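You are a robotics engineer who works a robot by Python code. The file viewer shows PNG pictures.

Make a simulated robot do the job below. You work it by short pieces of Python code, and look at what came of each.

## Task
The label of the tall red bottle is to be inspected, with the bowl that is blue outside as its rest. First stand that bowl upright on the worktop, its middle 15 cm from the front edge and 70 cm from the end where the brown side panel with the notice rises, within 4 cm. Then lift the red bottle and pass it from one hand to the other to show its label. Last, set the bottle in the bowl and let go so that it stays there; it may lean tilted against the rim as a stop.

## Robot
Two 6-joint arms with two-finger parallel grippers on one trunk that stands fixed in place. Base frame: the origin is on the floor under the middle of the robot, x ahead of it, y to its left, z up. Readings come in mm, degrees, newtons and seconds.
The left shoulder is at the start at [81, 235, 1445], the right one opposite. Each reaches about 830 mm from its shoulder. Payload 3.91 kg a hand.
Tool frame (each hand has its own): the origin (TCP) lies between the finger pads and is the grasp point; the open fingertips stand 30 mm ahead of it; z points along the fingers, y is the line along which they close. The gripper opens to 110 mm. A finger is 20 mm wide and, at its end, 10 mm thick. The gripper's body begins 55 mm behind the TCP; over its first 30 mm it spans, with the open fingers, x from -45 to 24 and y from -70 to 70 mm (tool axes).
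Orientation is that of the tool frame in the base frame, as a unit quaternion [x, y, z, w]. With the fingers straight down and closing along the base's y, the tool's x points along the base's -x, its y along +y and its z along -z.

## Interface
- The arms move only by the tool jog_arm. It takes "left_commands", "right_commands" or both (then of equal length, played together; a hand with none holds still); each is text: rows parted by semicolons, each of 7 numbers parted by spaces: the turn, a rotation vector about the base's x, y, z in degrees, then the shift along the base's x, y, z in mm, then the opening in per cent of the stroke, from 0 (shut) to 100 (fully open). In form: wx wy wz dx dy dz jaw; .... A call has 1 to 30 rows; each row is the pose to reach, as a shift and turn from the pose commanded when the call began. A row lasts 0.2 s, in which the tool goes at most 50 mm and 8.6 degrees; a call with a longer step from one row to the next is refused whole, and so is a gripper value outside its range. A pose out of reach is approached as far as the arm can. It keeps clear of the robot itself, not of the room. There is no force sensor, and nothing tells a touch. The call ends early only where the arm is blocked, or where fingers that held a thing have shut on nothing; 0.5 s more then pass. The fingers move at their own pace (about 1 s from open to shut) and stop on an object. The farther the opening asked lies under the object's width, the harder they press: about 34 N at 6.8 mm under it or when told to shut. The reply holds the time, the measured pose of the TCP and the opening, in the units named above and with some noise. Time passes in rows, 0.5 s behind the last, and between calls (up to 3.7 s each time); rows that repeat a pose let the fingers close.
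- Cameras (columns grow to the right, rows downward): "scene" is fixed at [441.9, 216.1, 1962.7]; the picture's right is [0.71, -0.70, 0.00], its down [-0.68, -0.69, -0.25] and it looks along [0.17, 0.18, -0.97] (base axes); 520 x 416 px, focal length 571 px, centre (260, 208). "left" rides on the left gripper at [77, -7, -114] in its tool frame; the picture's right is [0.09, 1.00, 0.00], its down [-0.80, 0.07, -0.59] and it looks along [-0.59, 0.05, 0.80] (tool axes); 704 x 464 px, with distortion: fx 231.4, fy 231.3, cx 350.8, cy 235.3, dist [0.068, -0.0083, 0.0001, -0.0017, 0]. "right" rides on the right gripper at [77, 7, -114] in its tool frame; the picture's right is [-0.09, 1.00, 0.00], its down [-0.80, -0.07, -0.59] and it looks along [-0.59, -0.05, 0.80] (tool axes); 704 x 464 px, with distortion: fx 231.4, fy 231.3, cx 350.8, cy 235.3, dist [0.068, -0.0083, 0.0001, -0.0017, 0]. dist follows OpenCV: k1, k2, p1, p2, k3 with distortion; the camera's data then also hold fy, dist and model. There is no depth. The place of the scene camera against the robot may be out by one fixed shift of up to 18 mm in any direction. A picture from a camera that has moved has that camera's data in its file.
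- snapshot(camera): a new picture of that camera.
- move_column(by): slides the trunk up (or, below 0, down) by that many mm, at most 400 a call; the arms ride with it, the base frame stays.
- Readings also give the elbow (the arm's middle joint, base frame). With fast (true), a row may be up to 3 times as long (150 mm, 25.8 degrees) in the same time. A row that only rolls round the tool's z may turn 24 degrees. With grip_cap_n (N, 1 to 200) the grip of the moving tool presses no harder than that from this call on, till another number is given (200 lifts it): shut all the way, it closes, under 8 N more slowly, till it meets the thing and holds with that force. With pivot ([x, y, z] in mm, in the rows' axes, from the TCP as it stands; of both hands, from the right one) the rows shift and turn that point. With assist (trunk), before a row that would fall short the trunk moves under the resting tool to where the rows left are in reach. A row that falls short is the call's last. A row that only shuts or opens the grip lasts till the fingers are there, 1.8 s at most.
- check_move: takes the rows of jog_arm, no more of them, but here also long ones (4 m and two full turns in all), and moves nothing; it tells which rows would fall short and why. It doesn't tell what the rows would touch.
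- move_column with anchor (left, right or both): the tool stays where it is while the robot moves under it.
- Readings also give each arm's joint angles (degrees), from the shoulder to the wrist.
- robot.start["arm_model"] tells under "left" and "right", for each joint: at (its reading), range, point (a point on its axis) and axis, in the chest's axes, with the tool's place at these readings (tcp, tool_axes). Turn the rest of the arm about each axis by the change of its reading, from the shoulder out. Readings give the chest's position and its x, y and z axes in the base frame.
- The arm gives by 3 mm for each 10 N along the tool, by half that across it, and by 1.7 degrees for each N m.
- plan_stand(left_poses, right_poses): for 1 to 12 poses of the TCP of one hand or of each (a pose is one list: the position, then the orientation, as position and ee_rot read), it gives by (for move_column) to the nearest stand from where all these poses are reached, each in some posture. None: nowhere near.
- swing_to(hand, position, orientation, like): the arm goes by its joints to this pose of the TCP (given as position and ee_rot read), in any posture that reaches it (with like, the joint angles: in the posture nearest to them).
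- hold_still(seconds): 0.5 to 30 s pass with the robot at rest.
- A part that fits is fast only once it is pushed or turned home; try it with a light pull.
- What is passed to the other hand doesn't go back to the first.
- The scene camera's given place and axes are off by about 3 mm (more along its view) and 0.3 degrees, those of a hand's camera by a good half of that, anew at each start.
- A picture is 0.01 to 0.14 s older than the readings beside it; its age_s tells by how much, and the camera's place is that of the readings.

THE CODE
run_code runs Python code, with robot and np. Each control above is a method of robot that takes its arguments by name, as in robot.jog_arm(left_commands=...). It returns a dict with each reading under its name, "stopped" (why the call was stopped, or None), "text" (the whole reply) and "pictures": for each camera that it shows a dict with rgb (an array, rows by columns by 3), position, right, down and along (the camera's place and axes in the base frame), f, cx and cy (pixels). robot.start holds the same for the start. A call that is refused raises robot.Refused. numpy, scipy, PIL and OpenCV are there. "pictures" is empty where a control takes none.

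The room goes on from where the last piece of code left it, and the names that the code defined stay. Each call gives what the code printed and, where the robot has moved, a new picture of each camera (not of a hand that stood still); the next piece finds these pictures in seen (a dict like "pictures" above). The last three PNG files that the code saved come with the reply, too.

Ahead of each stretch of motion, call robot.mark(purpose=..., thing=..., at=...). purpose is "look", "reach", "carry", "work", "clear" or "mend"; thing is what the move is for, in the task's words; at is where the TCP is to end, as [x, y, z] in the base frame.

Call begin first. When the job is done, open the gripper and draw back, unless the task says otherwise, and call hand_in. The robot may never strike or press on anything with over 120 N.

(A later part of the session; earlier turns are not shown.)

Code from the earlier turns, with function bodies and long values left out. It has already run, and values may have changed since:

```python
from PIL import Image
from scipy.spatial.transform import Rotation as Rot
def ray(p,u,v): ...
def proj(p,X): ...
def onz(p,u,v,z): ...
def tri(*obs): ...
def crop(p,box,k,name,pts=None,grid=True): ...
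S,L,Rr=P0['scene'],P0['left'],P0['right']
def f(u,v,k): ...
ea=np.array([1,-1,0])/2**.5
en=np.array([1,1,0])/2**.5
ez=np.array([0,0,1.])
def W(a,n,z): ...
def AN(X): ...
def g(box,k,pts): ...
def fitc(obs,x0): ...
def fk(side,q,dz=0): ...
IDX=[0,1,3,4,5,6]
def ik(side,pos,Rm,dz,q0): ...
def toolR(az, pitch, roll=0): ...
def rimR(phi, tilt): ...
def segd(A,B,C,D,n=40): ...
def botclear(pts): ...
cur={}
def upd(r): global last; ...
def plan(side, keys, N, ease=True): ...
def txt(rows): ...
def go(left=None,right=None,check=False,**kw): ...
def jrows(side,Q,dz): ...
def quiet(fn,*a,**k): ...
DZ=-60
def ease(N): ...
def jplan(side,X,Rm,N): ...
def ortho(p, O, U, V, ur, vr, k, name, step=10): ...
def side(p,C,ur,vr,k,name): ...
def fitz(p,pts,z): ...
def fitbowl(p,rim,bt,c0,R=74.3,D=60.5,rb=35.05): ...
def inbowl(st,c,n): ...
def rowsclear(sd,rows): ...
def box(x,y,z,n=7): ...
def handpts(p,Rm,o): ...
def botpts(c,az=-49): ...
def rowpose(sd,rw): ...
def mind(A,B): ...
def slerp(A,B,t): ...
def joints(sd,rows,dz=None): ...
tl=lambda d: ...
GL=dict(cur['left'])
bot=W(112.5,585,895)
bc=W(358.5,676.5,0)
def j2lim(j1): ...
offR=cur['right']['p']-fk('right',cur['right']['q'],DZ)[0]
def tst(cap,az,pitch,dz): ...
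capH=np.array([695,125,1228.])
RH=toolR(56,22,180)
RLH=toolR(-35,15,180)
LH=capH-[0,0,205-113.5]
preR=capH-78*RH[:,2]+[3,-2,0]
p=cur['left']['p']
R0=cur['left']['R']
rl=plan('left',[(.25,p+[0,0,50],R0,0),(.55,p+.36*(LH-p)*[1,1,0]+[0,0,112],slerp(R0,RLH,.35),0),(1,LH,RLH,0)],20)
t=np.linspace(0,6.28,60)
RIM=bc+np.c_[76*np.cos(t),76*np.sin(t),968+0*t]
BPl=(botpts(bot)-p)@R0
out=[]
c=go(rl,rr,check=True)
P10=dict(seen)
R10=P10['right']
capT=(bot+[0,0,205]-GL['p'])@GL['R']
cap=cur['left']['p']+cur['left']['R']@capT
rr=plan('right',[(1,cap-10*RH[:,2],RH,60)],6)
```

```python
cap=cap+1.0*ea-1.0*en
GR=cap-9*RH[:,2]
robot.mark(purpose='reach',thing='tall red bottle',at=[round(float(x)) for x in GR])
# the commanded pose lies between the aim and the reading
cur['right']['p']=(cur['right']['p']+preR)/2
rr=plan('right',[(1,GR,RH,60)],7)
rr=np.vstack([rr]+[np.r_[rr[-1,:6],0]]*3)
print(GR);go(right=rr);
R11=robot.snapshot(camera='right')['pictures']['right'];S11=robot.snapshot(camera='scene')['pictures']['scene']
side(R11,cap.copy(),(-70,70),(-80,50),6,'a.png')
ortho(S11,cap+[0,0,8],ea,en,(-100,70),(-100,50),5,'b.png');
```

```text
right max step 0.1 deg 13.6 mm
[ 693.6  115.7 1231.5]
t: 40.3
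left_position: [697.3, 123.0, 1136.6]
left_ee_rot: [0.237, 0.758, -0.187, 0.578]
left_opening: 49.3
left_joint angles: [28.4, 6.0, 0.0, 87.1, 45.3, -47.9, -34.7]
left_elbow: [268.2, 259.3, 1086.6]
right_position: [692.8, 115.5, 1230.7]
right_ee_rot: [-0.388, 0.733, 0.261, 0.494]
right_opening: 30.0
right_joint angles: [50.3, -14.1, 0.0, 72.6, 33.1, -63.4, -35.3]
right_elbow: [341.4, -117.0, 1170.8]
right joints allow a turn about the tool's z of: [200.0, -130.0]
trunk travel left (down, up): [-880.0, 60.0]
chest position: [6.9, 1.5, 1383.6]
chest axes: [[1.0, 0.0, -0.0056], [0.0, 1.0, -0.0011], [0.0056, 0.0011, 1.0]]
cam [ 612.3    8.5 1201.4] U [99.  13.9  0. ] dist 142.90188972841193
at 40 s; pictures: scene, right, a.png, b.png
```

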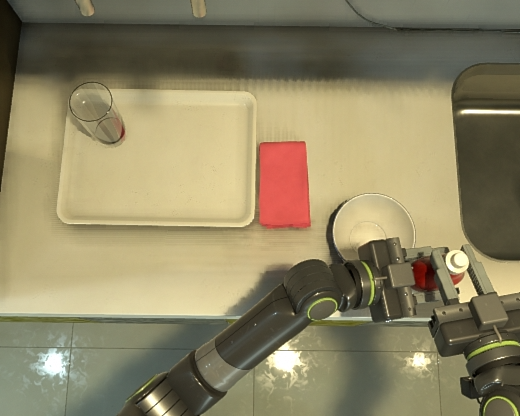

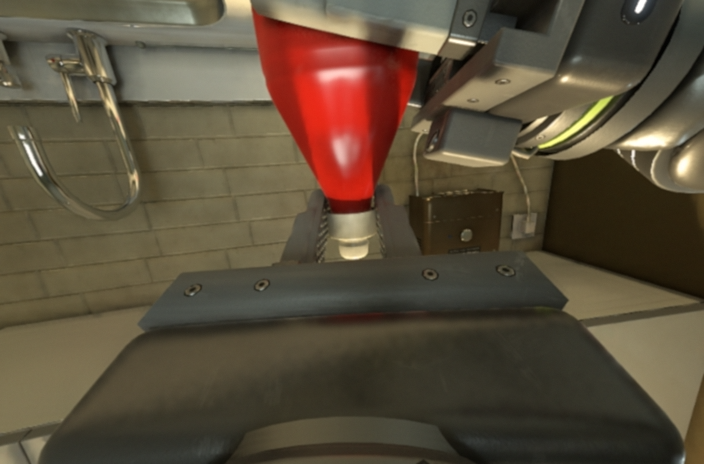

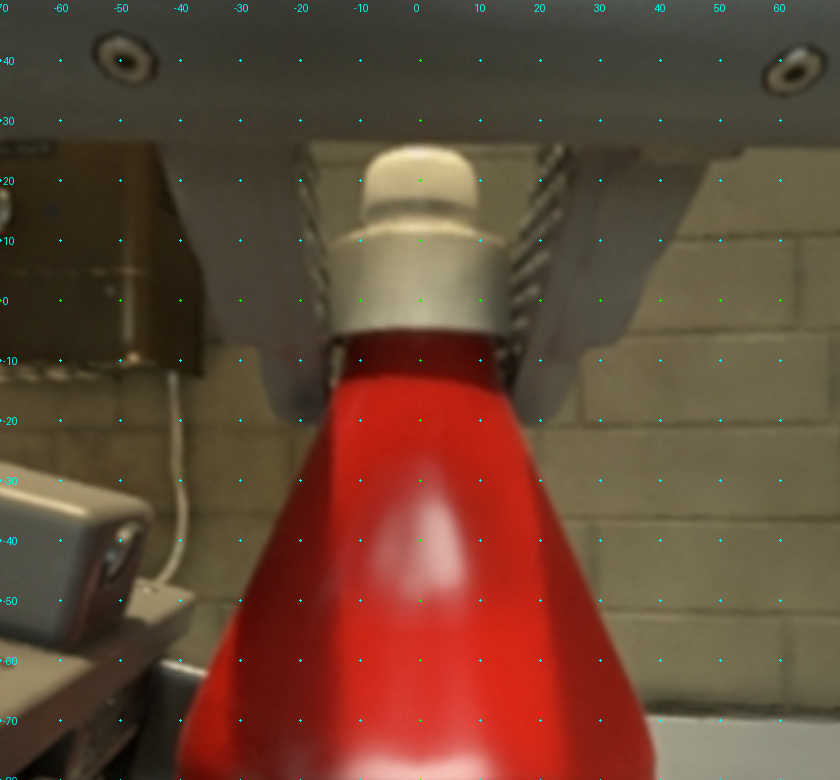

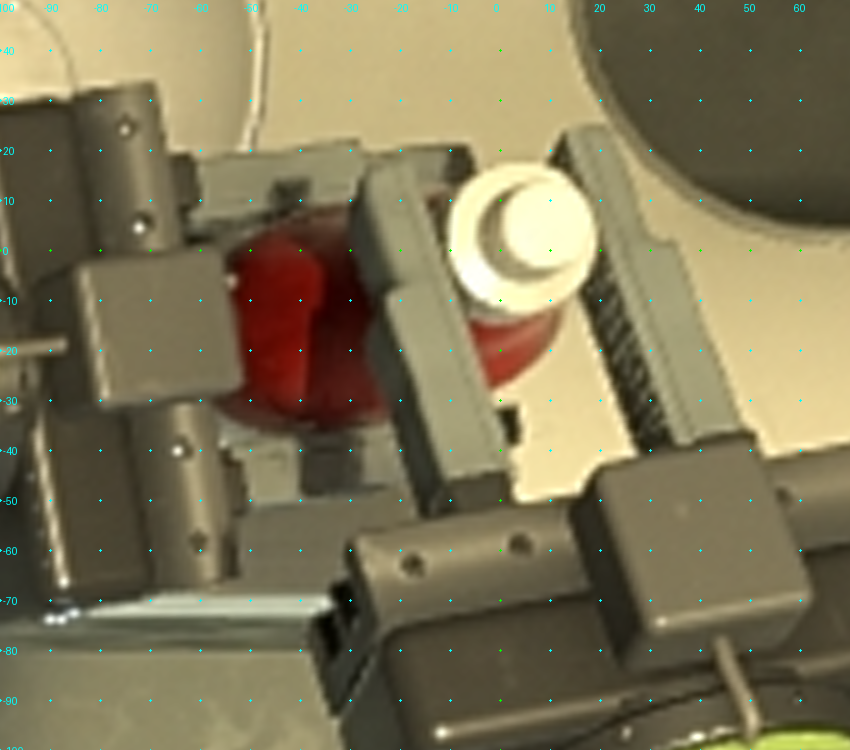

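```python
GRs=dict(cur['right']);capR=(cap-GRs['p'])@GRs['R'];print(capR)
u35=np.array([np.cos(np.radians(-35)),np.sin(np.radians(-35)),0])
LW=bc-170*u35+[0,0,1165];RLW=toolR(-35,47,180)
p=cur['left']['p'];R0=cur['left']['R']
rl=plan('left',[(.38,p-95*u35,R0,80),(1,LW,RLW,80)],13);rl[:,6]=80
BPh=np.vstack([botpts(cap-[0,0,205],-35),handpts(GRs['p'],GRs['R'],30)])
cl=[mind(BPh,handpts(*rowpose('left',w))) for w in rl];print(cl)
c=go(rl,check=True)
if 'every row' in c['text'] and min(cl)>10:
    robot.mark(purpose='clear',thing='tall red bottle',at=[round(float(x)) for x in LW])
    o=quiet(go,np.array([[0,0,0,0,0,0,80.]]*2));print(o['left_opening'],o['right_opening'],o['right_position'],o['stopped'])
    if o['left_opening']>80 and o['right_opening']>27:
        go(rl)
```

```text
[-1.  -0.5  9.3]
left max step 6.0 deg 24.0 mm
[16, 14, 12, 18, 35, 47, 58, 73, 90, 106, 121, 133, 140]
every row is in reach
88.3 30.0 [693.1, 115.2, 1231.1] None
t: 44.6
left_position: [591.0, 322.4, 1166.7]
left_ee_rot: [0.279, 0.887, -0.11, 0.352]
left_opening: 88.3
left_joint angles: [24.7, 41.2, 0.0, 104.1, 59.5, -81.7, -14.3]
left_elbow: [238.3, 456.8, 1156.5]
right_position: [692.9, 115.4, 1231.3]
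right_ee_rot: [-0.388, 0.734, 0.259, 0.493]
right_opening: 30.0
right_joint angles: [50.3, -13.9, 0.0, 72.6, 33.2, -63.5, -35.3]
right_elbow: [343.3, -116.9, 1174.7]
left joints allow a turn about the tool's z of: [150.0, -180.0]
trunk travel left (down, up): [-880.0, 60.0]
chest position: [7.1, 2.8, 1384.5]
chest axes: [[1.0, 0.0, -0.0052], [0.0, 1.0, -0.0023], [0.0052, 0.0023, 1.0]]
at 45 s; pictures: scene, left
```

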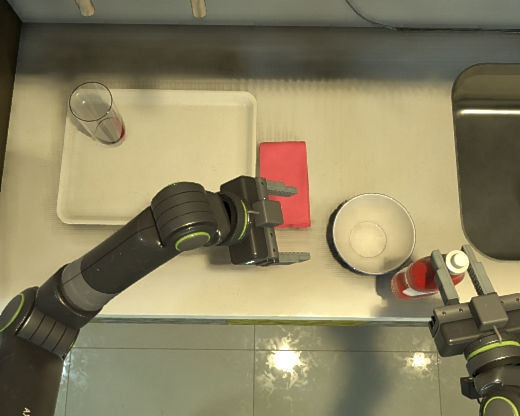

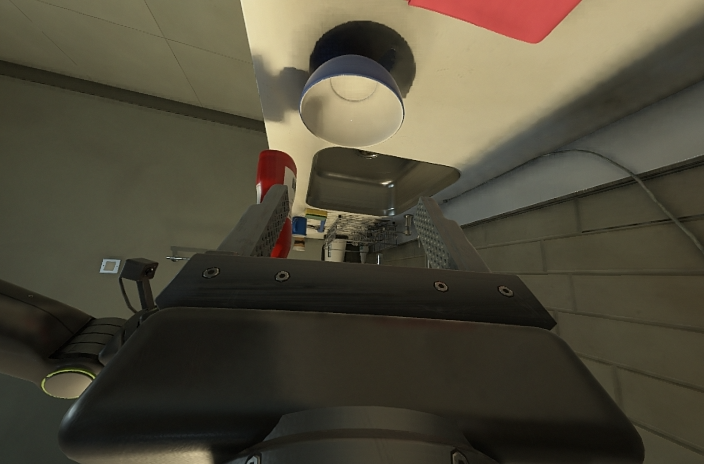

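```python
P12=dict(seen)
Rr0=cur['right']['R']
T1=bc+[0,0,1220]-Rr0@capR
robot.mark(purpose='carry',thing='tall red bottle',at=[round(float(x)) for x in bc+[0,0,1108]-Rr0@capR])
rr=plan('right',[(1,T1,None,0)],10)
c=go(right=rr,check=True)
if 'every row' in c['text']:
    o=quiet(go,right=rr);print(o['stopped'],o['right_position'],T1,o['right_opening'])
    L13=robot.snapshot(camera='left')['pictures']['left']
    if o['stopped'] is None and np.linalg.norm(cur['right']['p']-T1)<6:
        o=robot.move_column(by=-75);upd(o);print(o['text']);DZ=-135
L14=robot.snapshot(camera='left')['pictures']['left'];S14=robot.snapshot(camera='scene')['pictures']['scene']
ims=[side(p_,bc+[0,0,895],(-90,90),(-20,340),3,'a.png') for p_ in(L13,L14)]
Image.fromarray(np.hstack([np.array(i) for i in ims])).save('a.png')
ortho(S14,bc+[0,0,964],ea,en,(-90,110),(-90,110),5,'b.png');
```

```text
right max step 0.0 deg 14.7 mm
every row is in reach
None [726.2, 218.2, 1224.6] [ 726.4  217.7 1222.6] 30.0
t: 48.9
left_position: [590.4, 321.7, 1092.4]
left_ee_rot: [0.279, 0.887, -0.11, 0.352]
left_opening: 88.3
left_joint angles: [24.8, 41.2, 0.0, 104.2, 59.4, -81.8, -14.2]
left_elbow: [235.4, 454.6, 1082.0]
right_position: [725.5, 217.2, 1149.8]
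right_ee_rot: [-0.388, 0.734, 0.259, 0.494]
right_opening: 30.0
right_joint angles: [65.7, -18.8, 0.0, 42.3, 34.8, -44.2, -37.6]
right_elbow: [370.3, -72.7, 1176.5]
trunk travel left (down, up): [-805.0, 135.0]
chest position: [7.9, 2.9, 1309.4]
chest axes: [[1.0, 0.0, -0.0055], [0.0, 1.0, -0.0026], [0.0055, 0.0026, 1.0]]
cam [ 475.6  392.8 1197.1] U [ 20.4 -97.9   0. ] dist 306.38333671178196
cam [ 475.8  393.1 1123.2] U [ 20.3 -97.9   0. ] dist 306.3807122411323
at 49 s; pictures: scene, right, left, a.png, b.png
```

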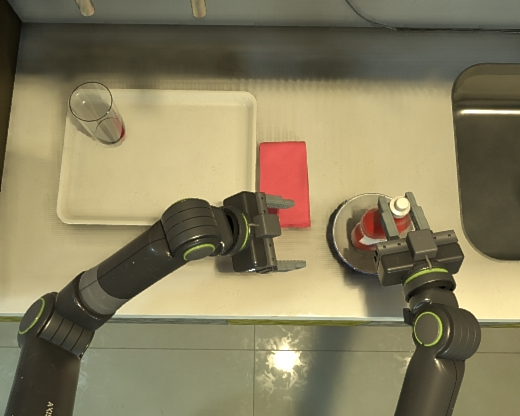

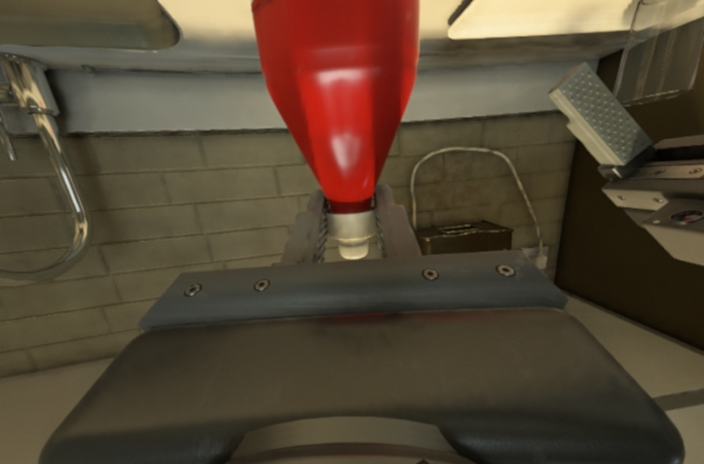

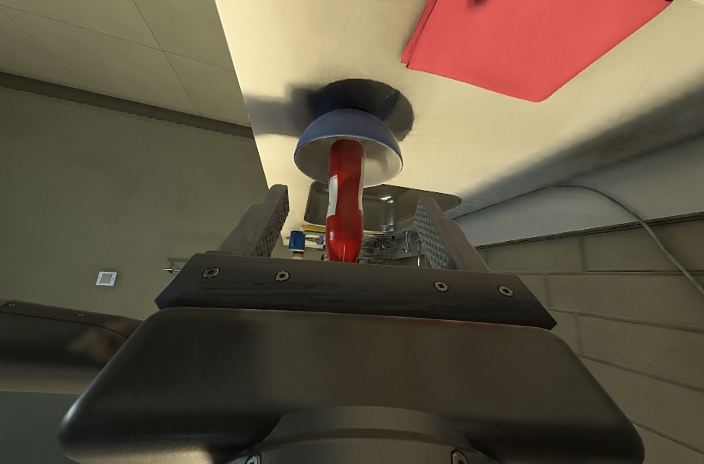

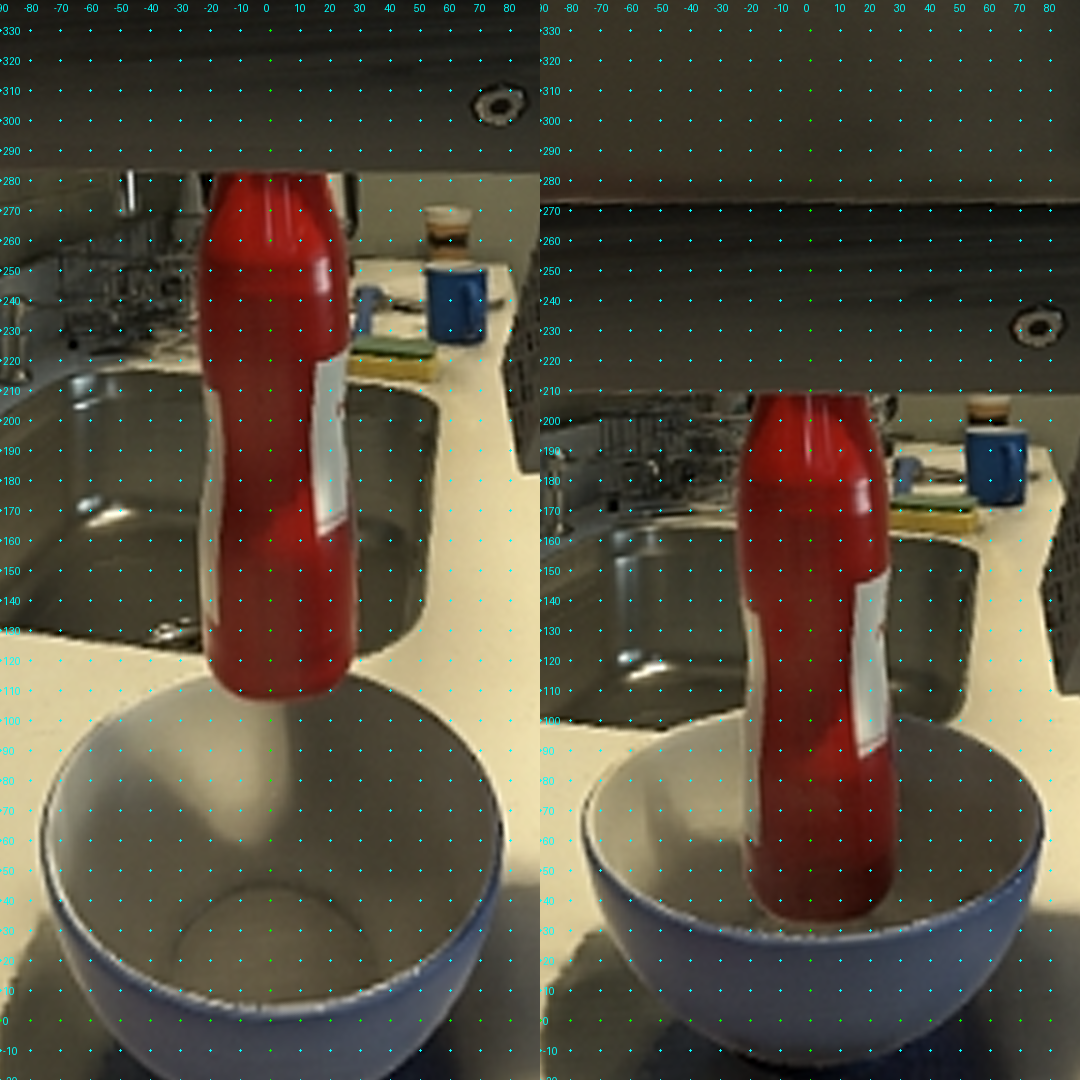

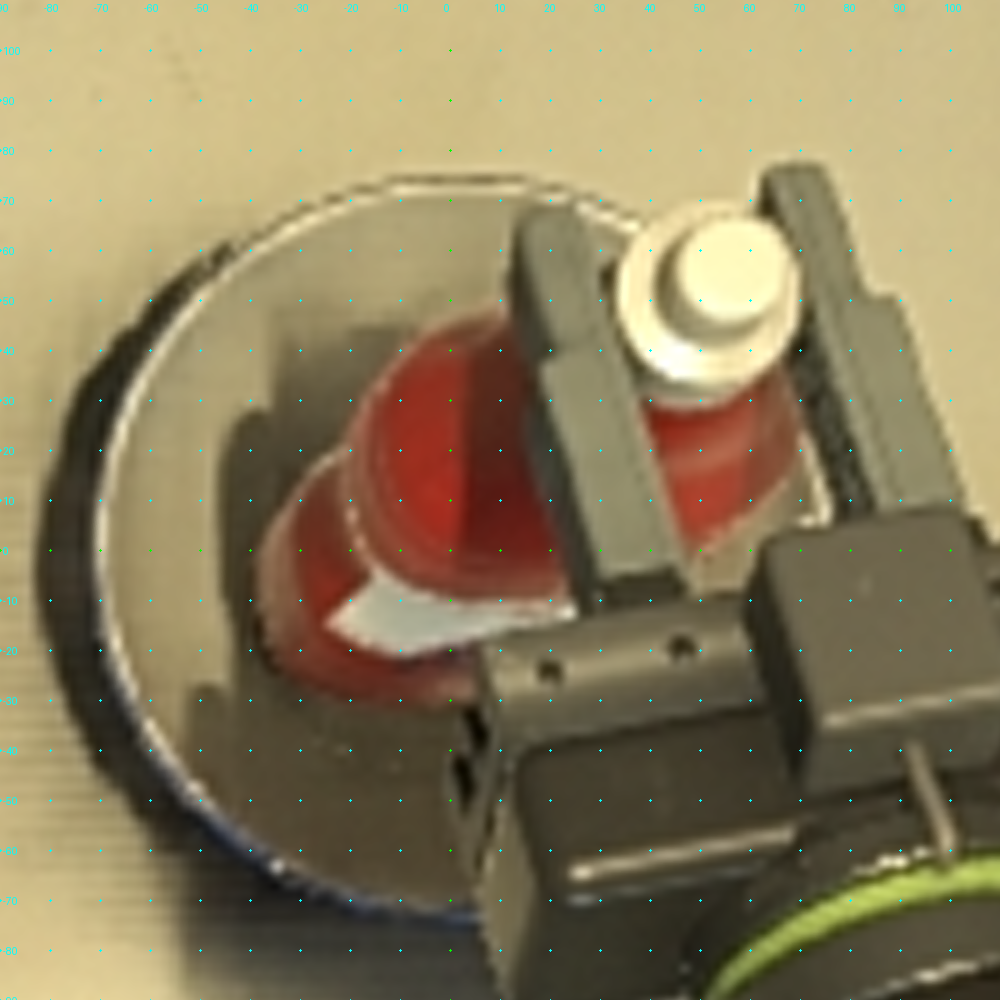

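```python
U=np.array([np.cos(np.radians(-124)),np.sin(np.radians(-124)),0]);u34=np.array([np.cos(np.radians(-34)),np.sin(np.radians(-34)),0])
Rn=Rot.from_rotvec(1.0*u34,degrees=True).as_matrix()
print('base shift',Rn@np.array([0,0,-205.]),-U*3.5)
p=cur['right']['p']
rr=plan('right',[(.6,p+0.8*U+[0,0,-30],Rn@cur['right']['R'],0),(1,p+0.8*U+[0,0,-39.5],None,0)],8)
c=go(right=rr,check=True)
if 'every row' in c['text']: go(right=rr)
L15=robot.snapshot(camera='left')['pictures']['left'];S15=robot.snapshot(camera='scene')['pictures']['scene']
side(L15,bc+[0,0,895],(-90,90),(-20,220),5,'a.png')
ortho(S15,bc+[0,0,964],ea,en,(-90,110),(-90,110),5,'b.png');
```

```text
base shift [   2.    3. -205.] [ 2.   2.9 -0. ]
right max step 0.3 deg 8.1 mm
every row is in reach
t: 51.4
left_position: [590.7, 322.4, 1092.5]
left_ee_rot: [0.279, 0.887, -0.11, 0.352]
left_opening: 88.3
left_joint angles: [24.8, 41.1, 0.0, 103.9, 59.4, -81.7, -14.4]
left_elbow: [237.1, 452.6, 1083.6]
right_position: [724.3, 216.0, 1112.0]
right_ee_rot: [-0.389, 0.726, 0.264, 0.502]
right_opening: 30.0
right_joint angles: [63.8, -18.8, 0.0, 37.2, 41.0, -38.6, -46.2]
right_elbow: [364.9, -73.5, 1162.4]
right joints allow a turn about the tool's z of: [220.0, -120.0]
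trunk travel left (down, up): [-805.0, 135.0]
chest position: [5.9, 2.2, 1310.3]
chest axes: [[1.0, -0.0001, -0.0041], [0.0001, 1.0, -0.0019], [0.0041, 0.0019, 1.0]]
cam [ 474.7  392.5 1122.3] U [ 20.6 -97.9   0. ] dist 306.9725475052225
at 51 s; pictures: scene, right, a.png, b.png
```

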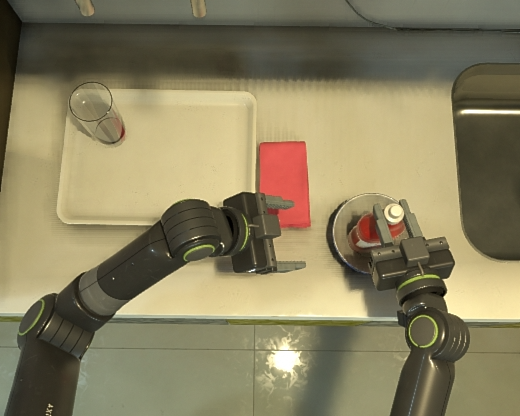

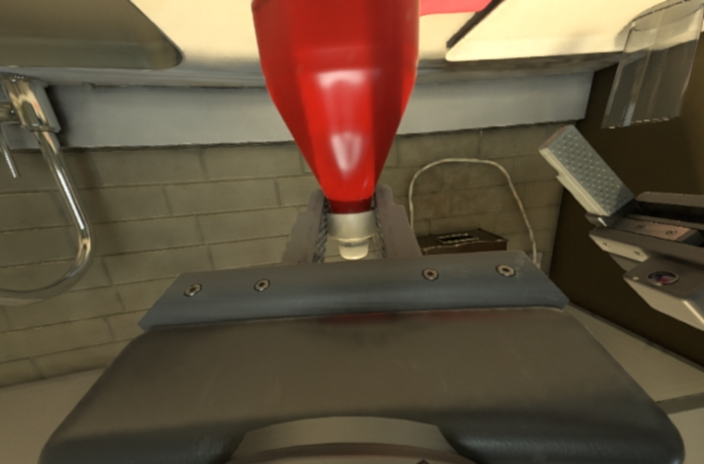

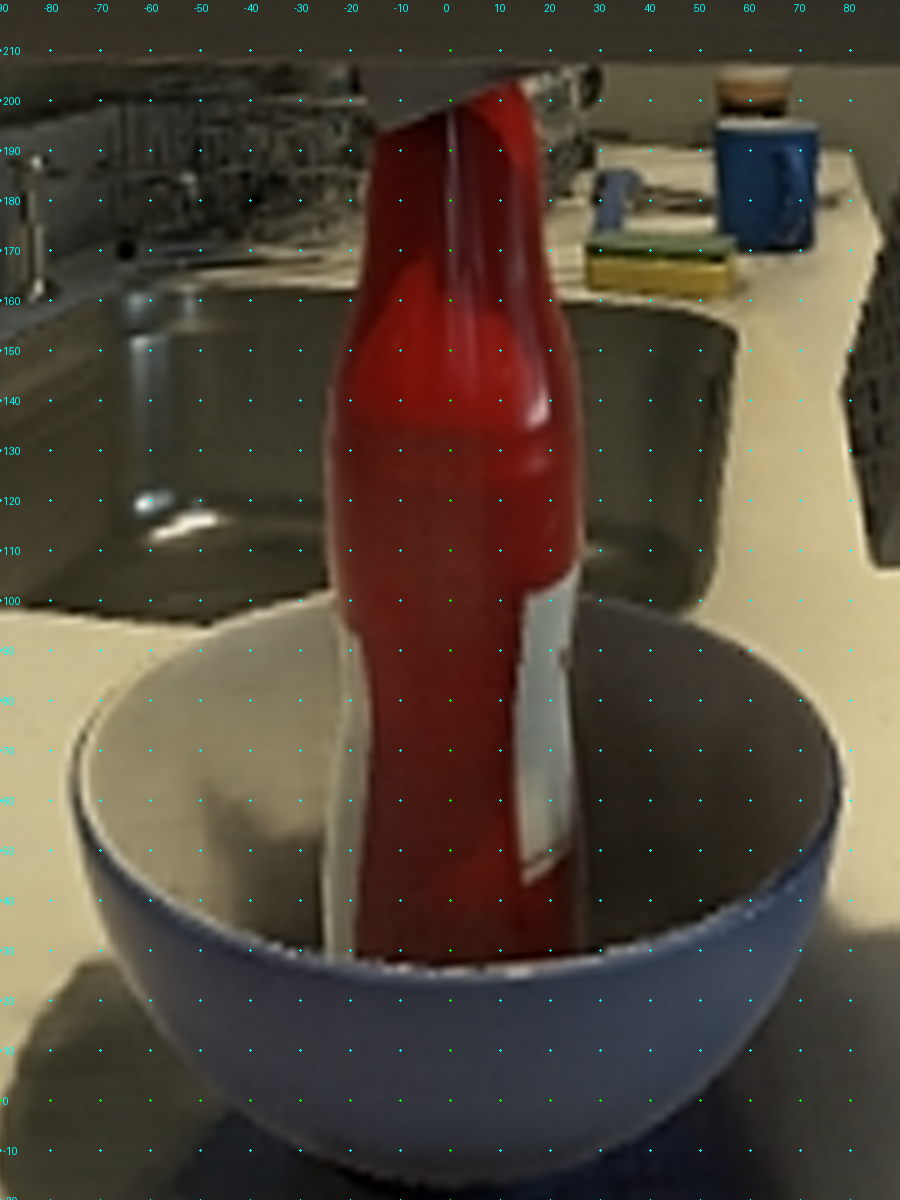

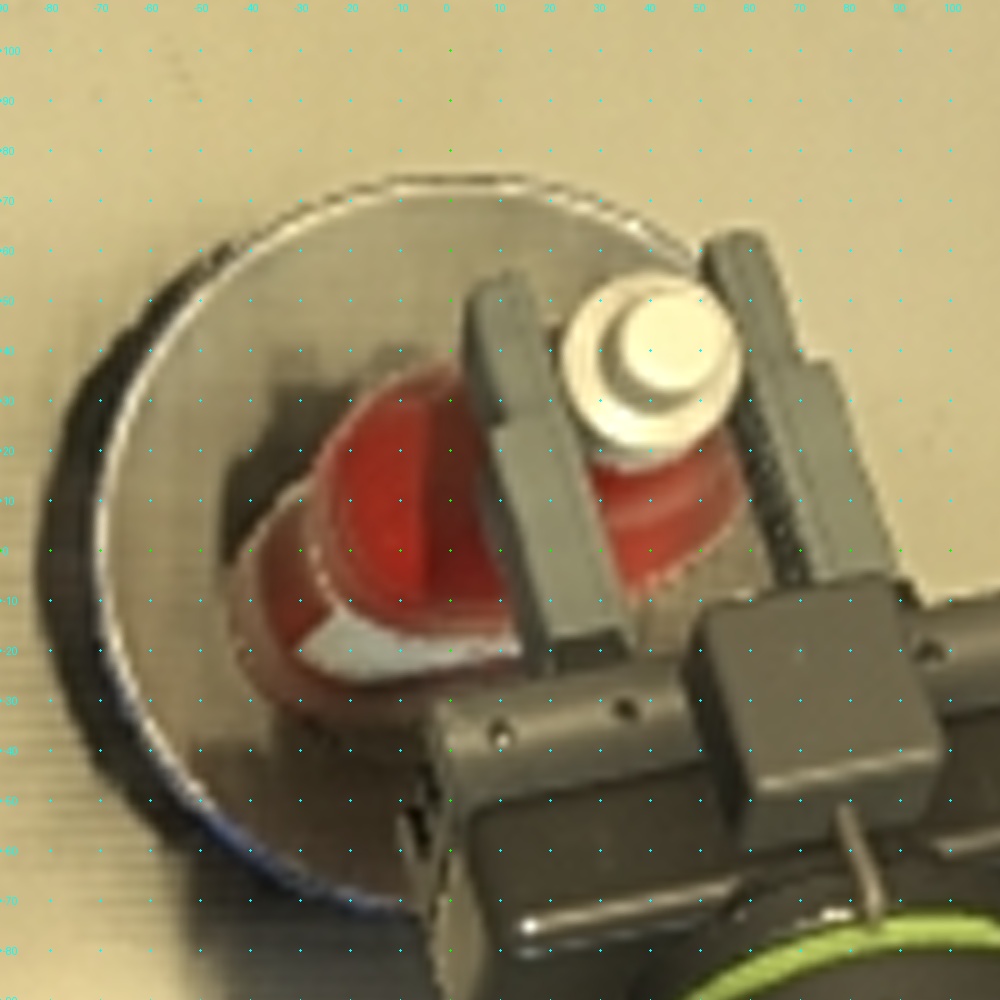

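```python
back=cur['right']['p']+np.array([-62,-128,62])
robot.mark(purpose='clear',thing='tall red bottle',at=[round(float(x)) for x in back])
o=go(right=np.array([[0,0,0,0,0,0,62.]]*2))
L16=robot.snapshot(camera='left')['pictures']['left'];S16=robot.snapshot(camera='scene')['pictures']['scene']
side(L16,bc+[0,0,895],(-90,90),(-20,220),4,'a.png')
ortho(S16,bc+[0,0,964],ea,en,(-90,110),(-90,110),4,'b.png');
```

```text
t: 52.3
left_position: [591.0, 322.8, 1092.4]
left_ee_rot: [0.279, 0.887, -0.11, 0.352]
left_opening: 88.3
left_joint angles: [24.8, 41.1, 0.0, 103.9, 59.4, -81.7, -14.4]
left_elbow: [238.1, 454.9, 1081.6]
right_position: [723.4, 216.6, 1107.5]
right_ee_rot: [-0.388, 0.727, 0.264, 0.501]
right_opening: 67.8
right_joint angles: [63.5, -18.8, 0.0, 37.2, 40.9, -38.5, -46.4]
right_elbow: [367.8, -75.4, 1160.7]
right joints allow a turn about the tool's z of: [220.0, -120.0]
trunk travel left (down, up): [-805.0, 135.0]
chest position: [6.7, 3.2, 1309.0]
chest axes: [[1.0, 0.0001, -0.0046], [-0.0001, 1.0, -0.0023], [0.0046, 0.0023, 1.0]]
cam [ 475.   392.8 1122.2] U [ 20.5 -97.9   0. ] dist 306.88534607712836
at 52 s; pictures: scene, right, a.png, b.png
```

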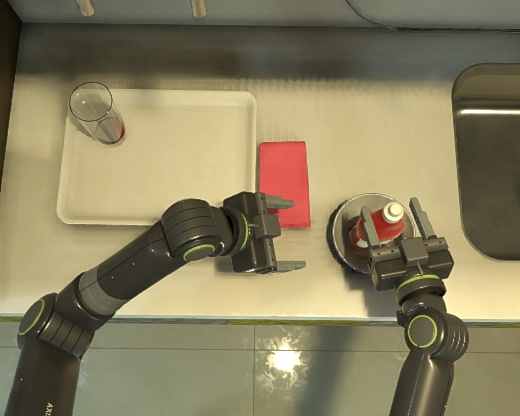

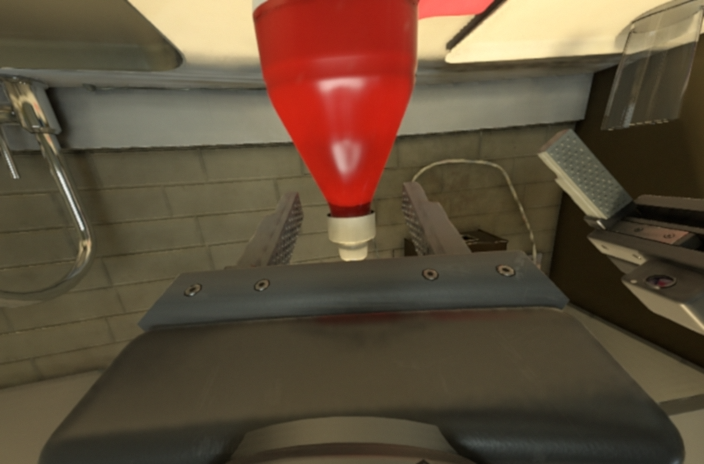

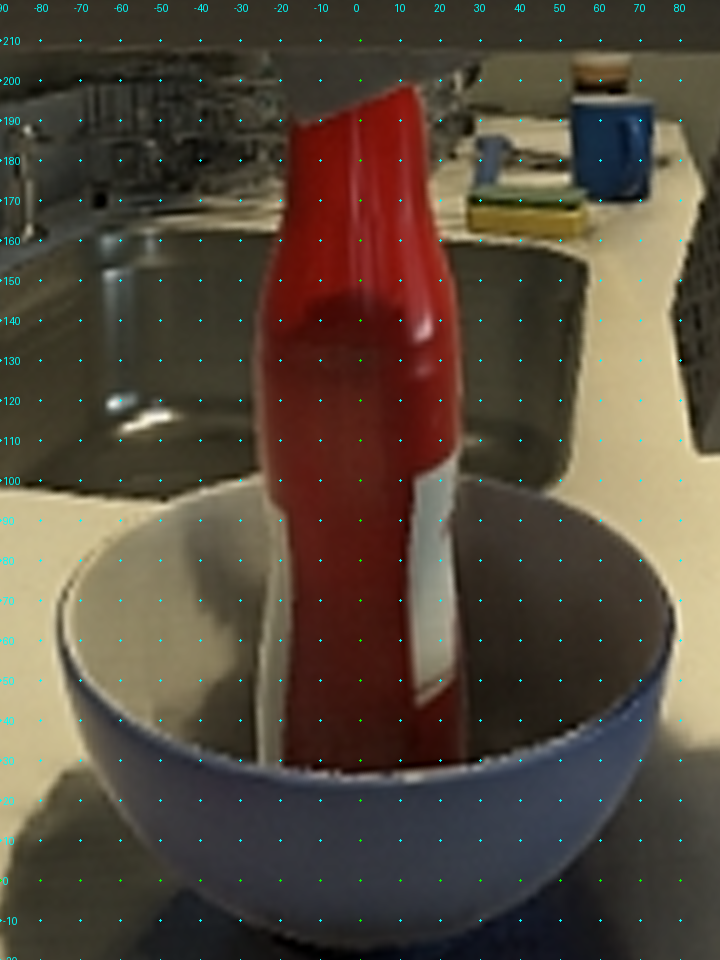

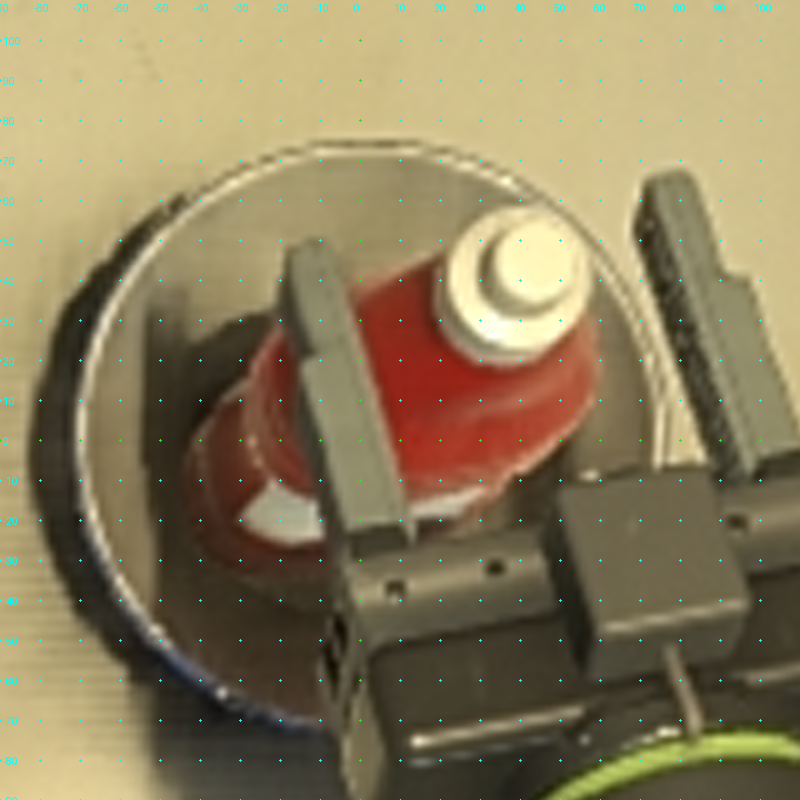

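```python
p=cur['right']['p'];zr=cur['right']['R'][:,2]
rr=plan('right',[(.4,p-55*zr+[0,0,8],None,62),(1,back,None,62)],9);rr[4:,6]=100
c=go(right=rr,check=True)
if 'every row' in c['text']: go(right=rr)
L17=robot.snapshot(camera='left')['pictures']['left'];S17=robot.snapshot(camera='scene')['pictures']['scene']
side(L17,bc+[0,0,895],(-90,90),(-20,220),4,'a.png')
Image.fromarray(np.hstack([S['rgb'],S17['rgb']])).resize((1560,624),Image.LANCZOS).save('b.png')
```

```text
right max step 0.0 deg 24.0 mm
every row is in reach
t: 55.1
left_position: [590.9, 322.5, 1091.9]
left_ee_rot: [0.279, 0.887, -0.11, 0.352]
left_opening: 88.3
left_joint angles: [24.8, 41.1, 0.0, 103.8, 59.4, -81.7, -14.5]
left_elbow: [238.1, 454.9, 1081.6]
right_position: [666.2, 88.8, 1174.7]
right_ee_rot: [-0.387, 0.728, 0.262, 0.501]
right_opening: 109.8
right_joint angles: [46.4, -13.3, 0.0, 83.9, 33.1, -70.4, -33.0]
right_elbow: [329.9, -125.9, 1080.9]
right joints allow a turn about the tool's z of: [200.0, -140.0]
trunk travel left (down, up): [-805.0, 135.0]
chest position: [6.0, 2.3, 1309.2]
chest axes: [[1.0, 0.0, -0.0045], [0.0, 1.0, -0.0018], [0.0045, 0.0018, 1.0]]
cam [ 473.8  391.6 1121.5] U [ 21.  -97.8   0. ] dist 307.2375185044102
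at 55 s; pictures: scene, right, a.png, b.png
```

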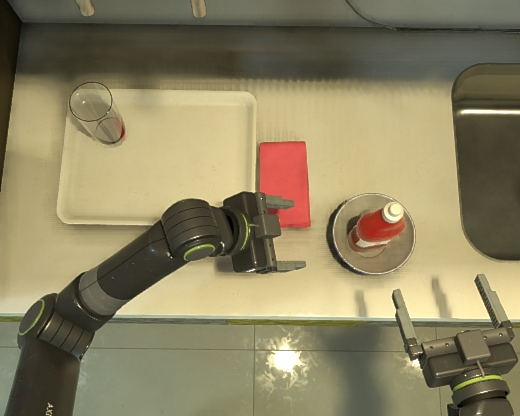

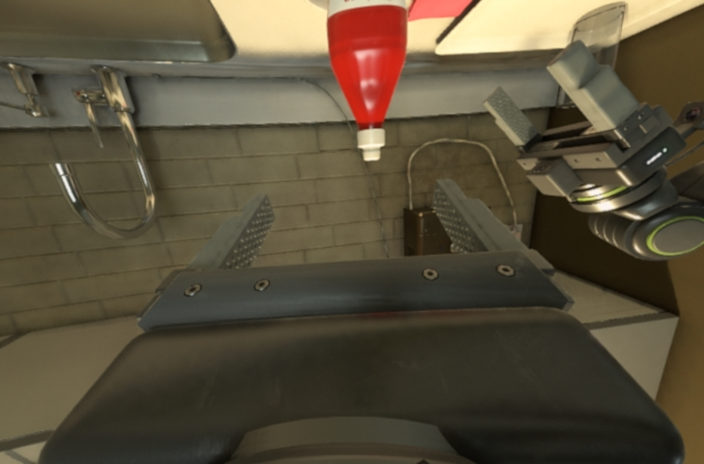

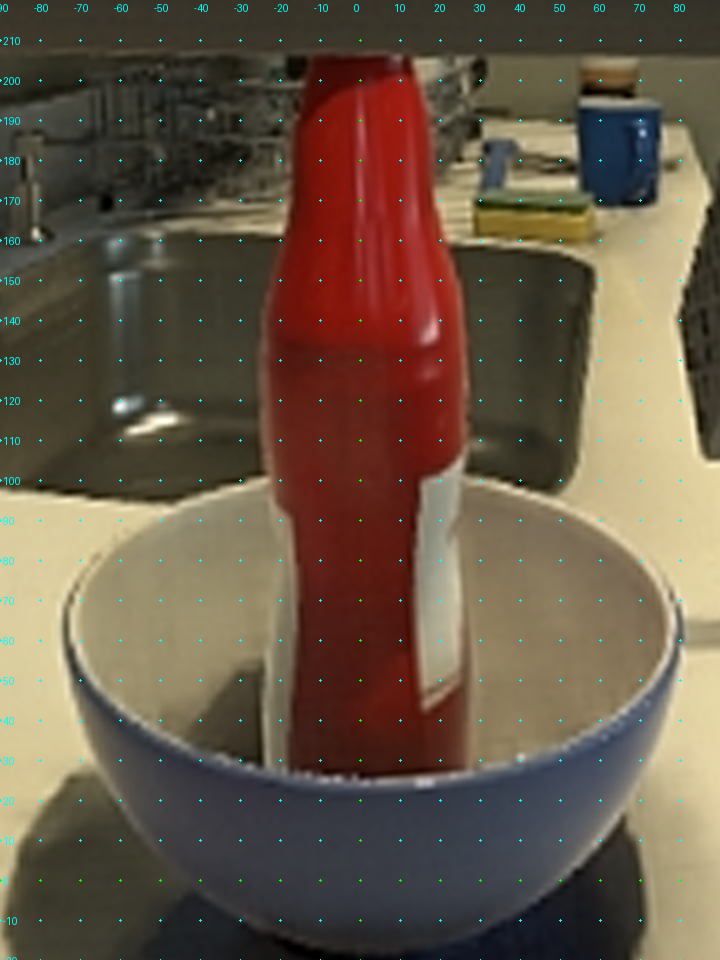

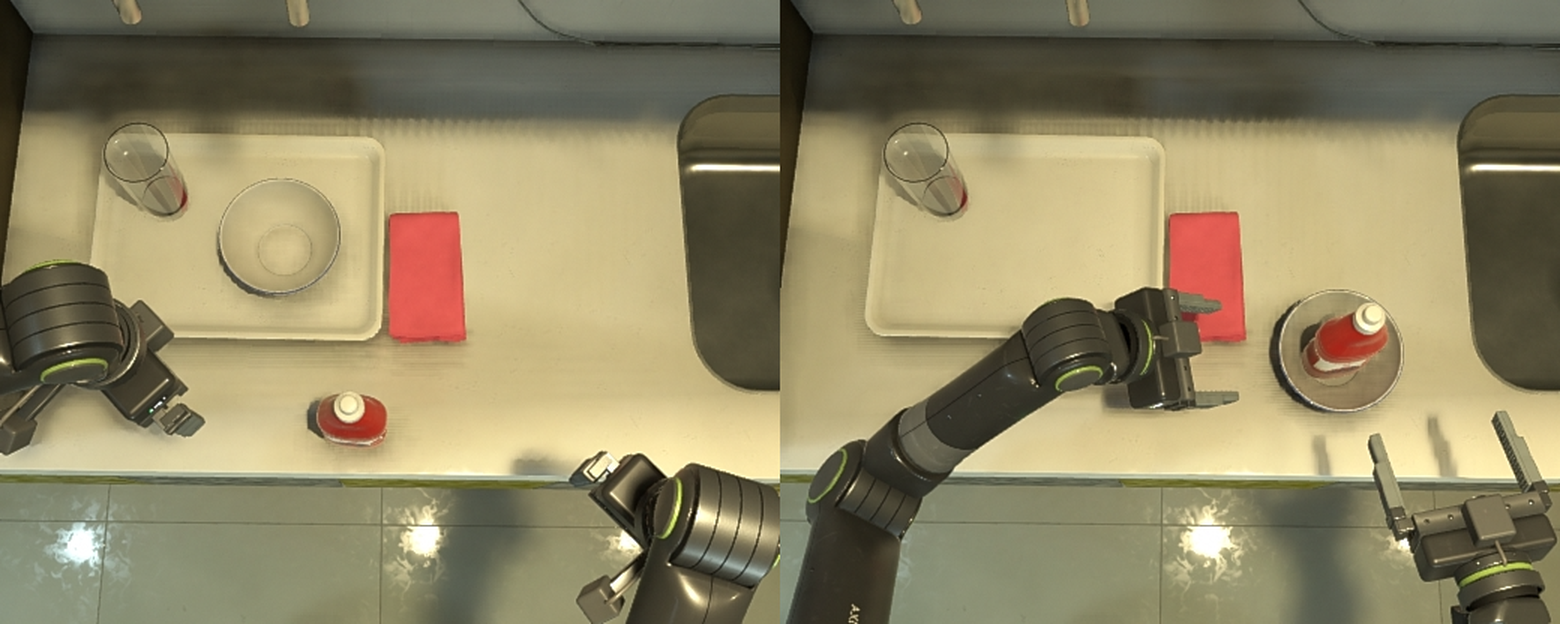

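Request:
hand_in()

```text
Handed in.
```

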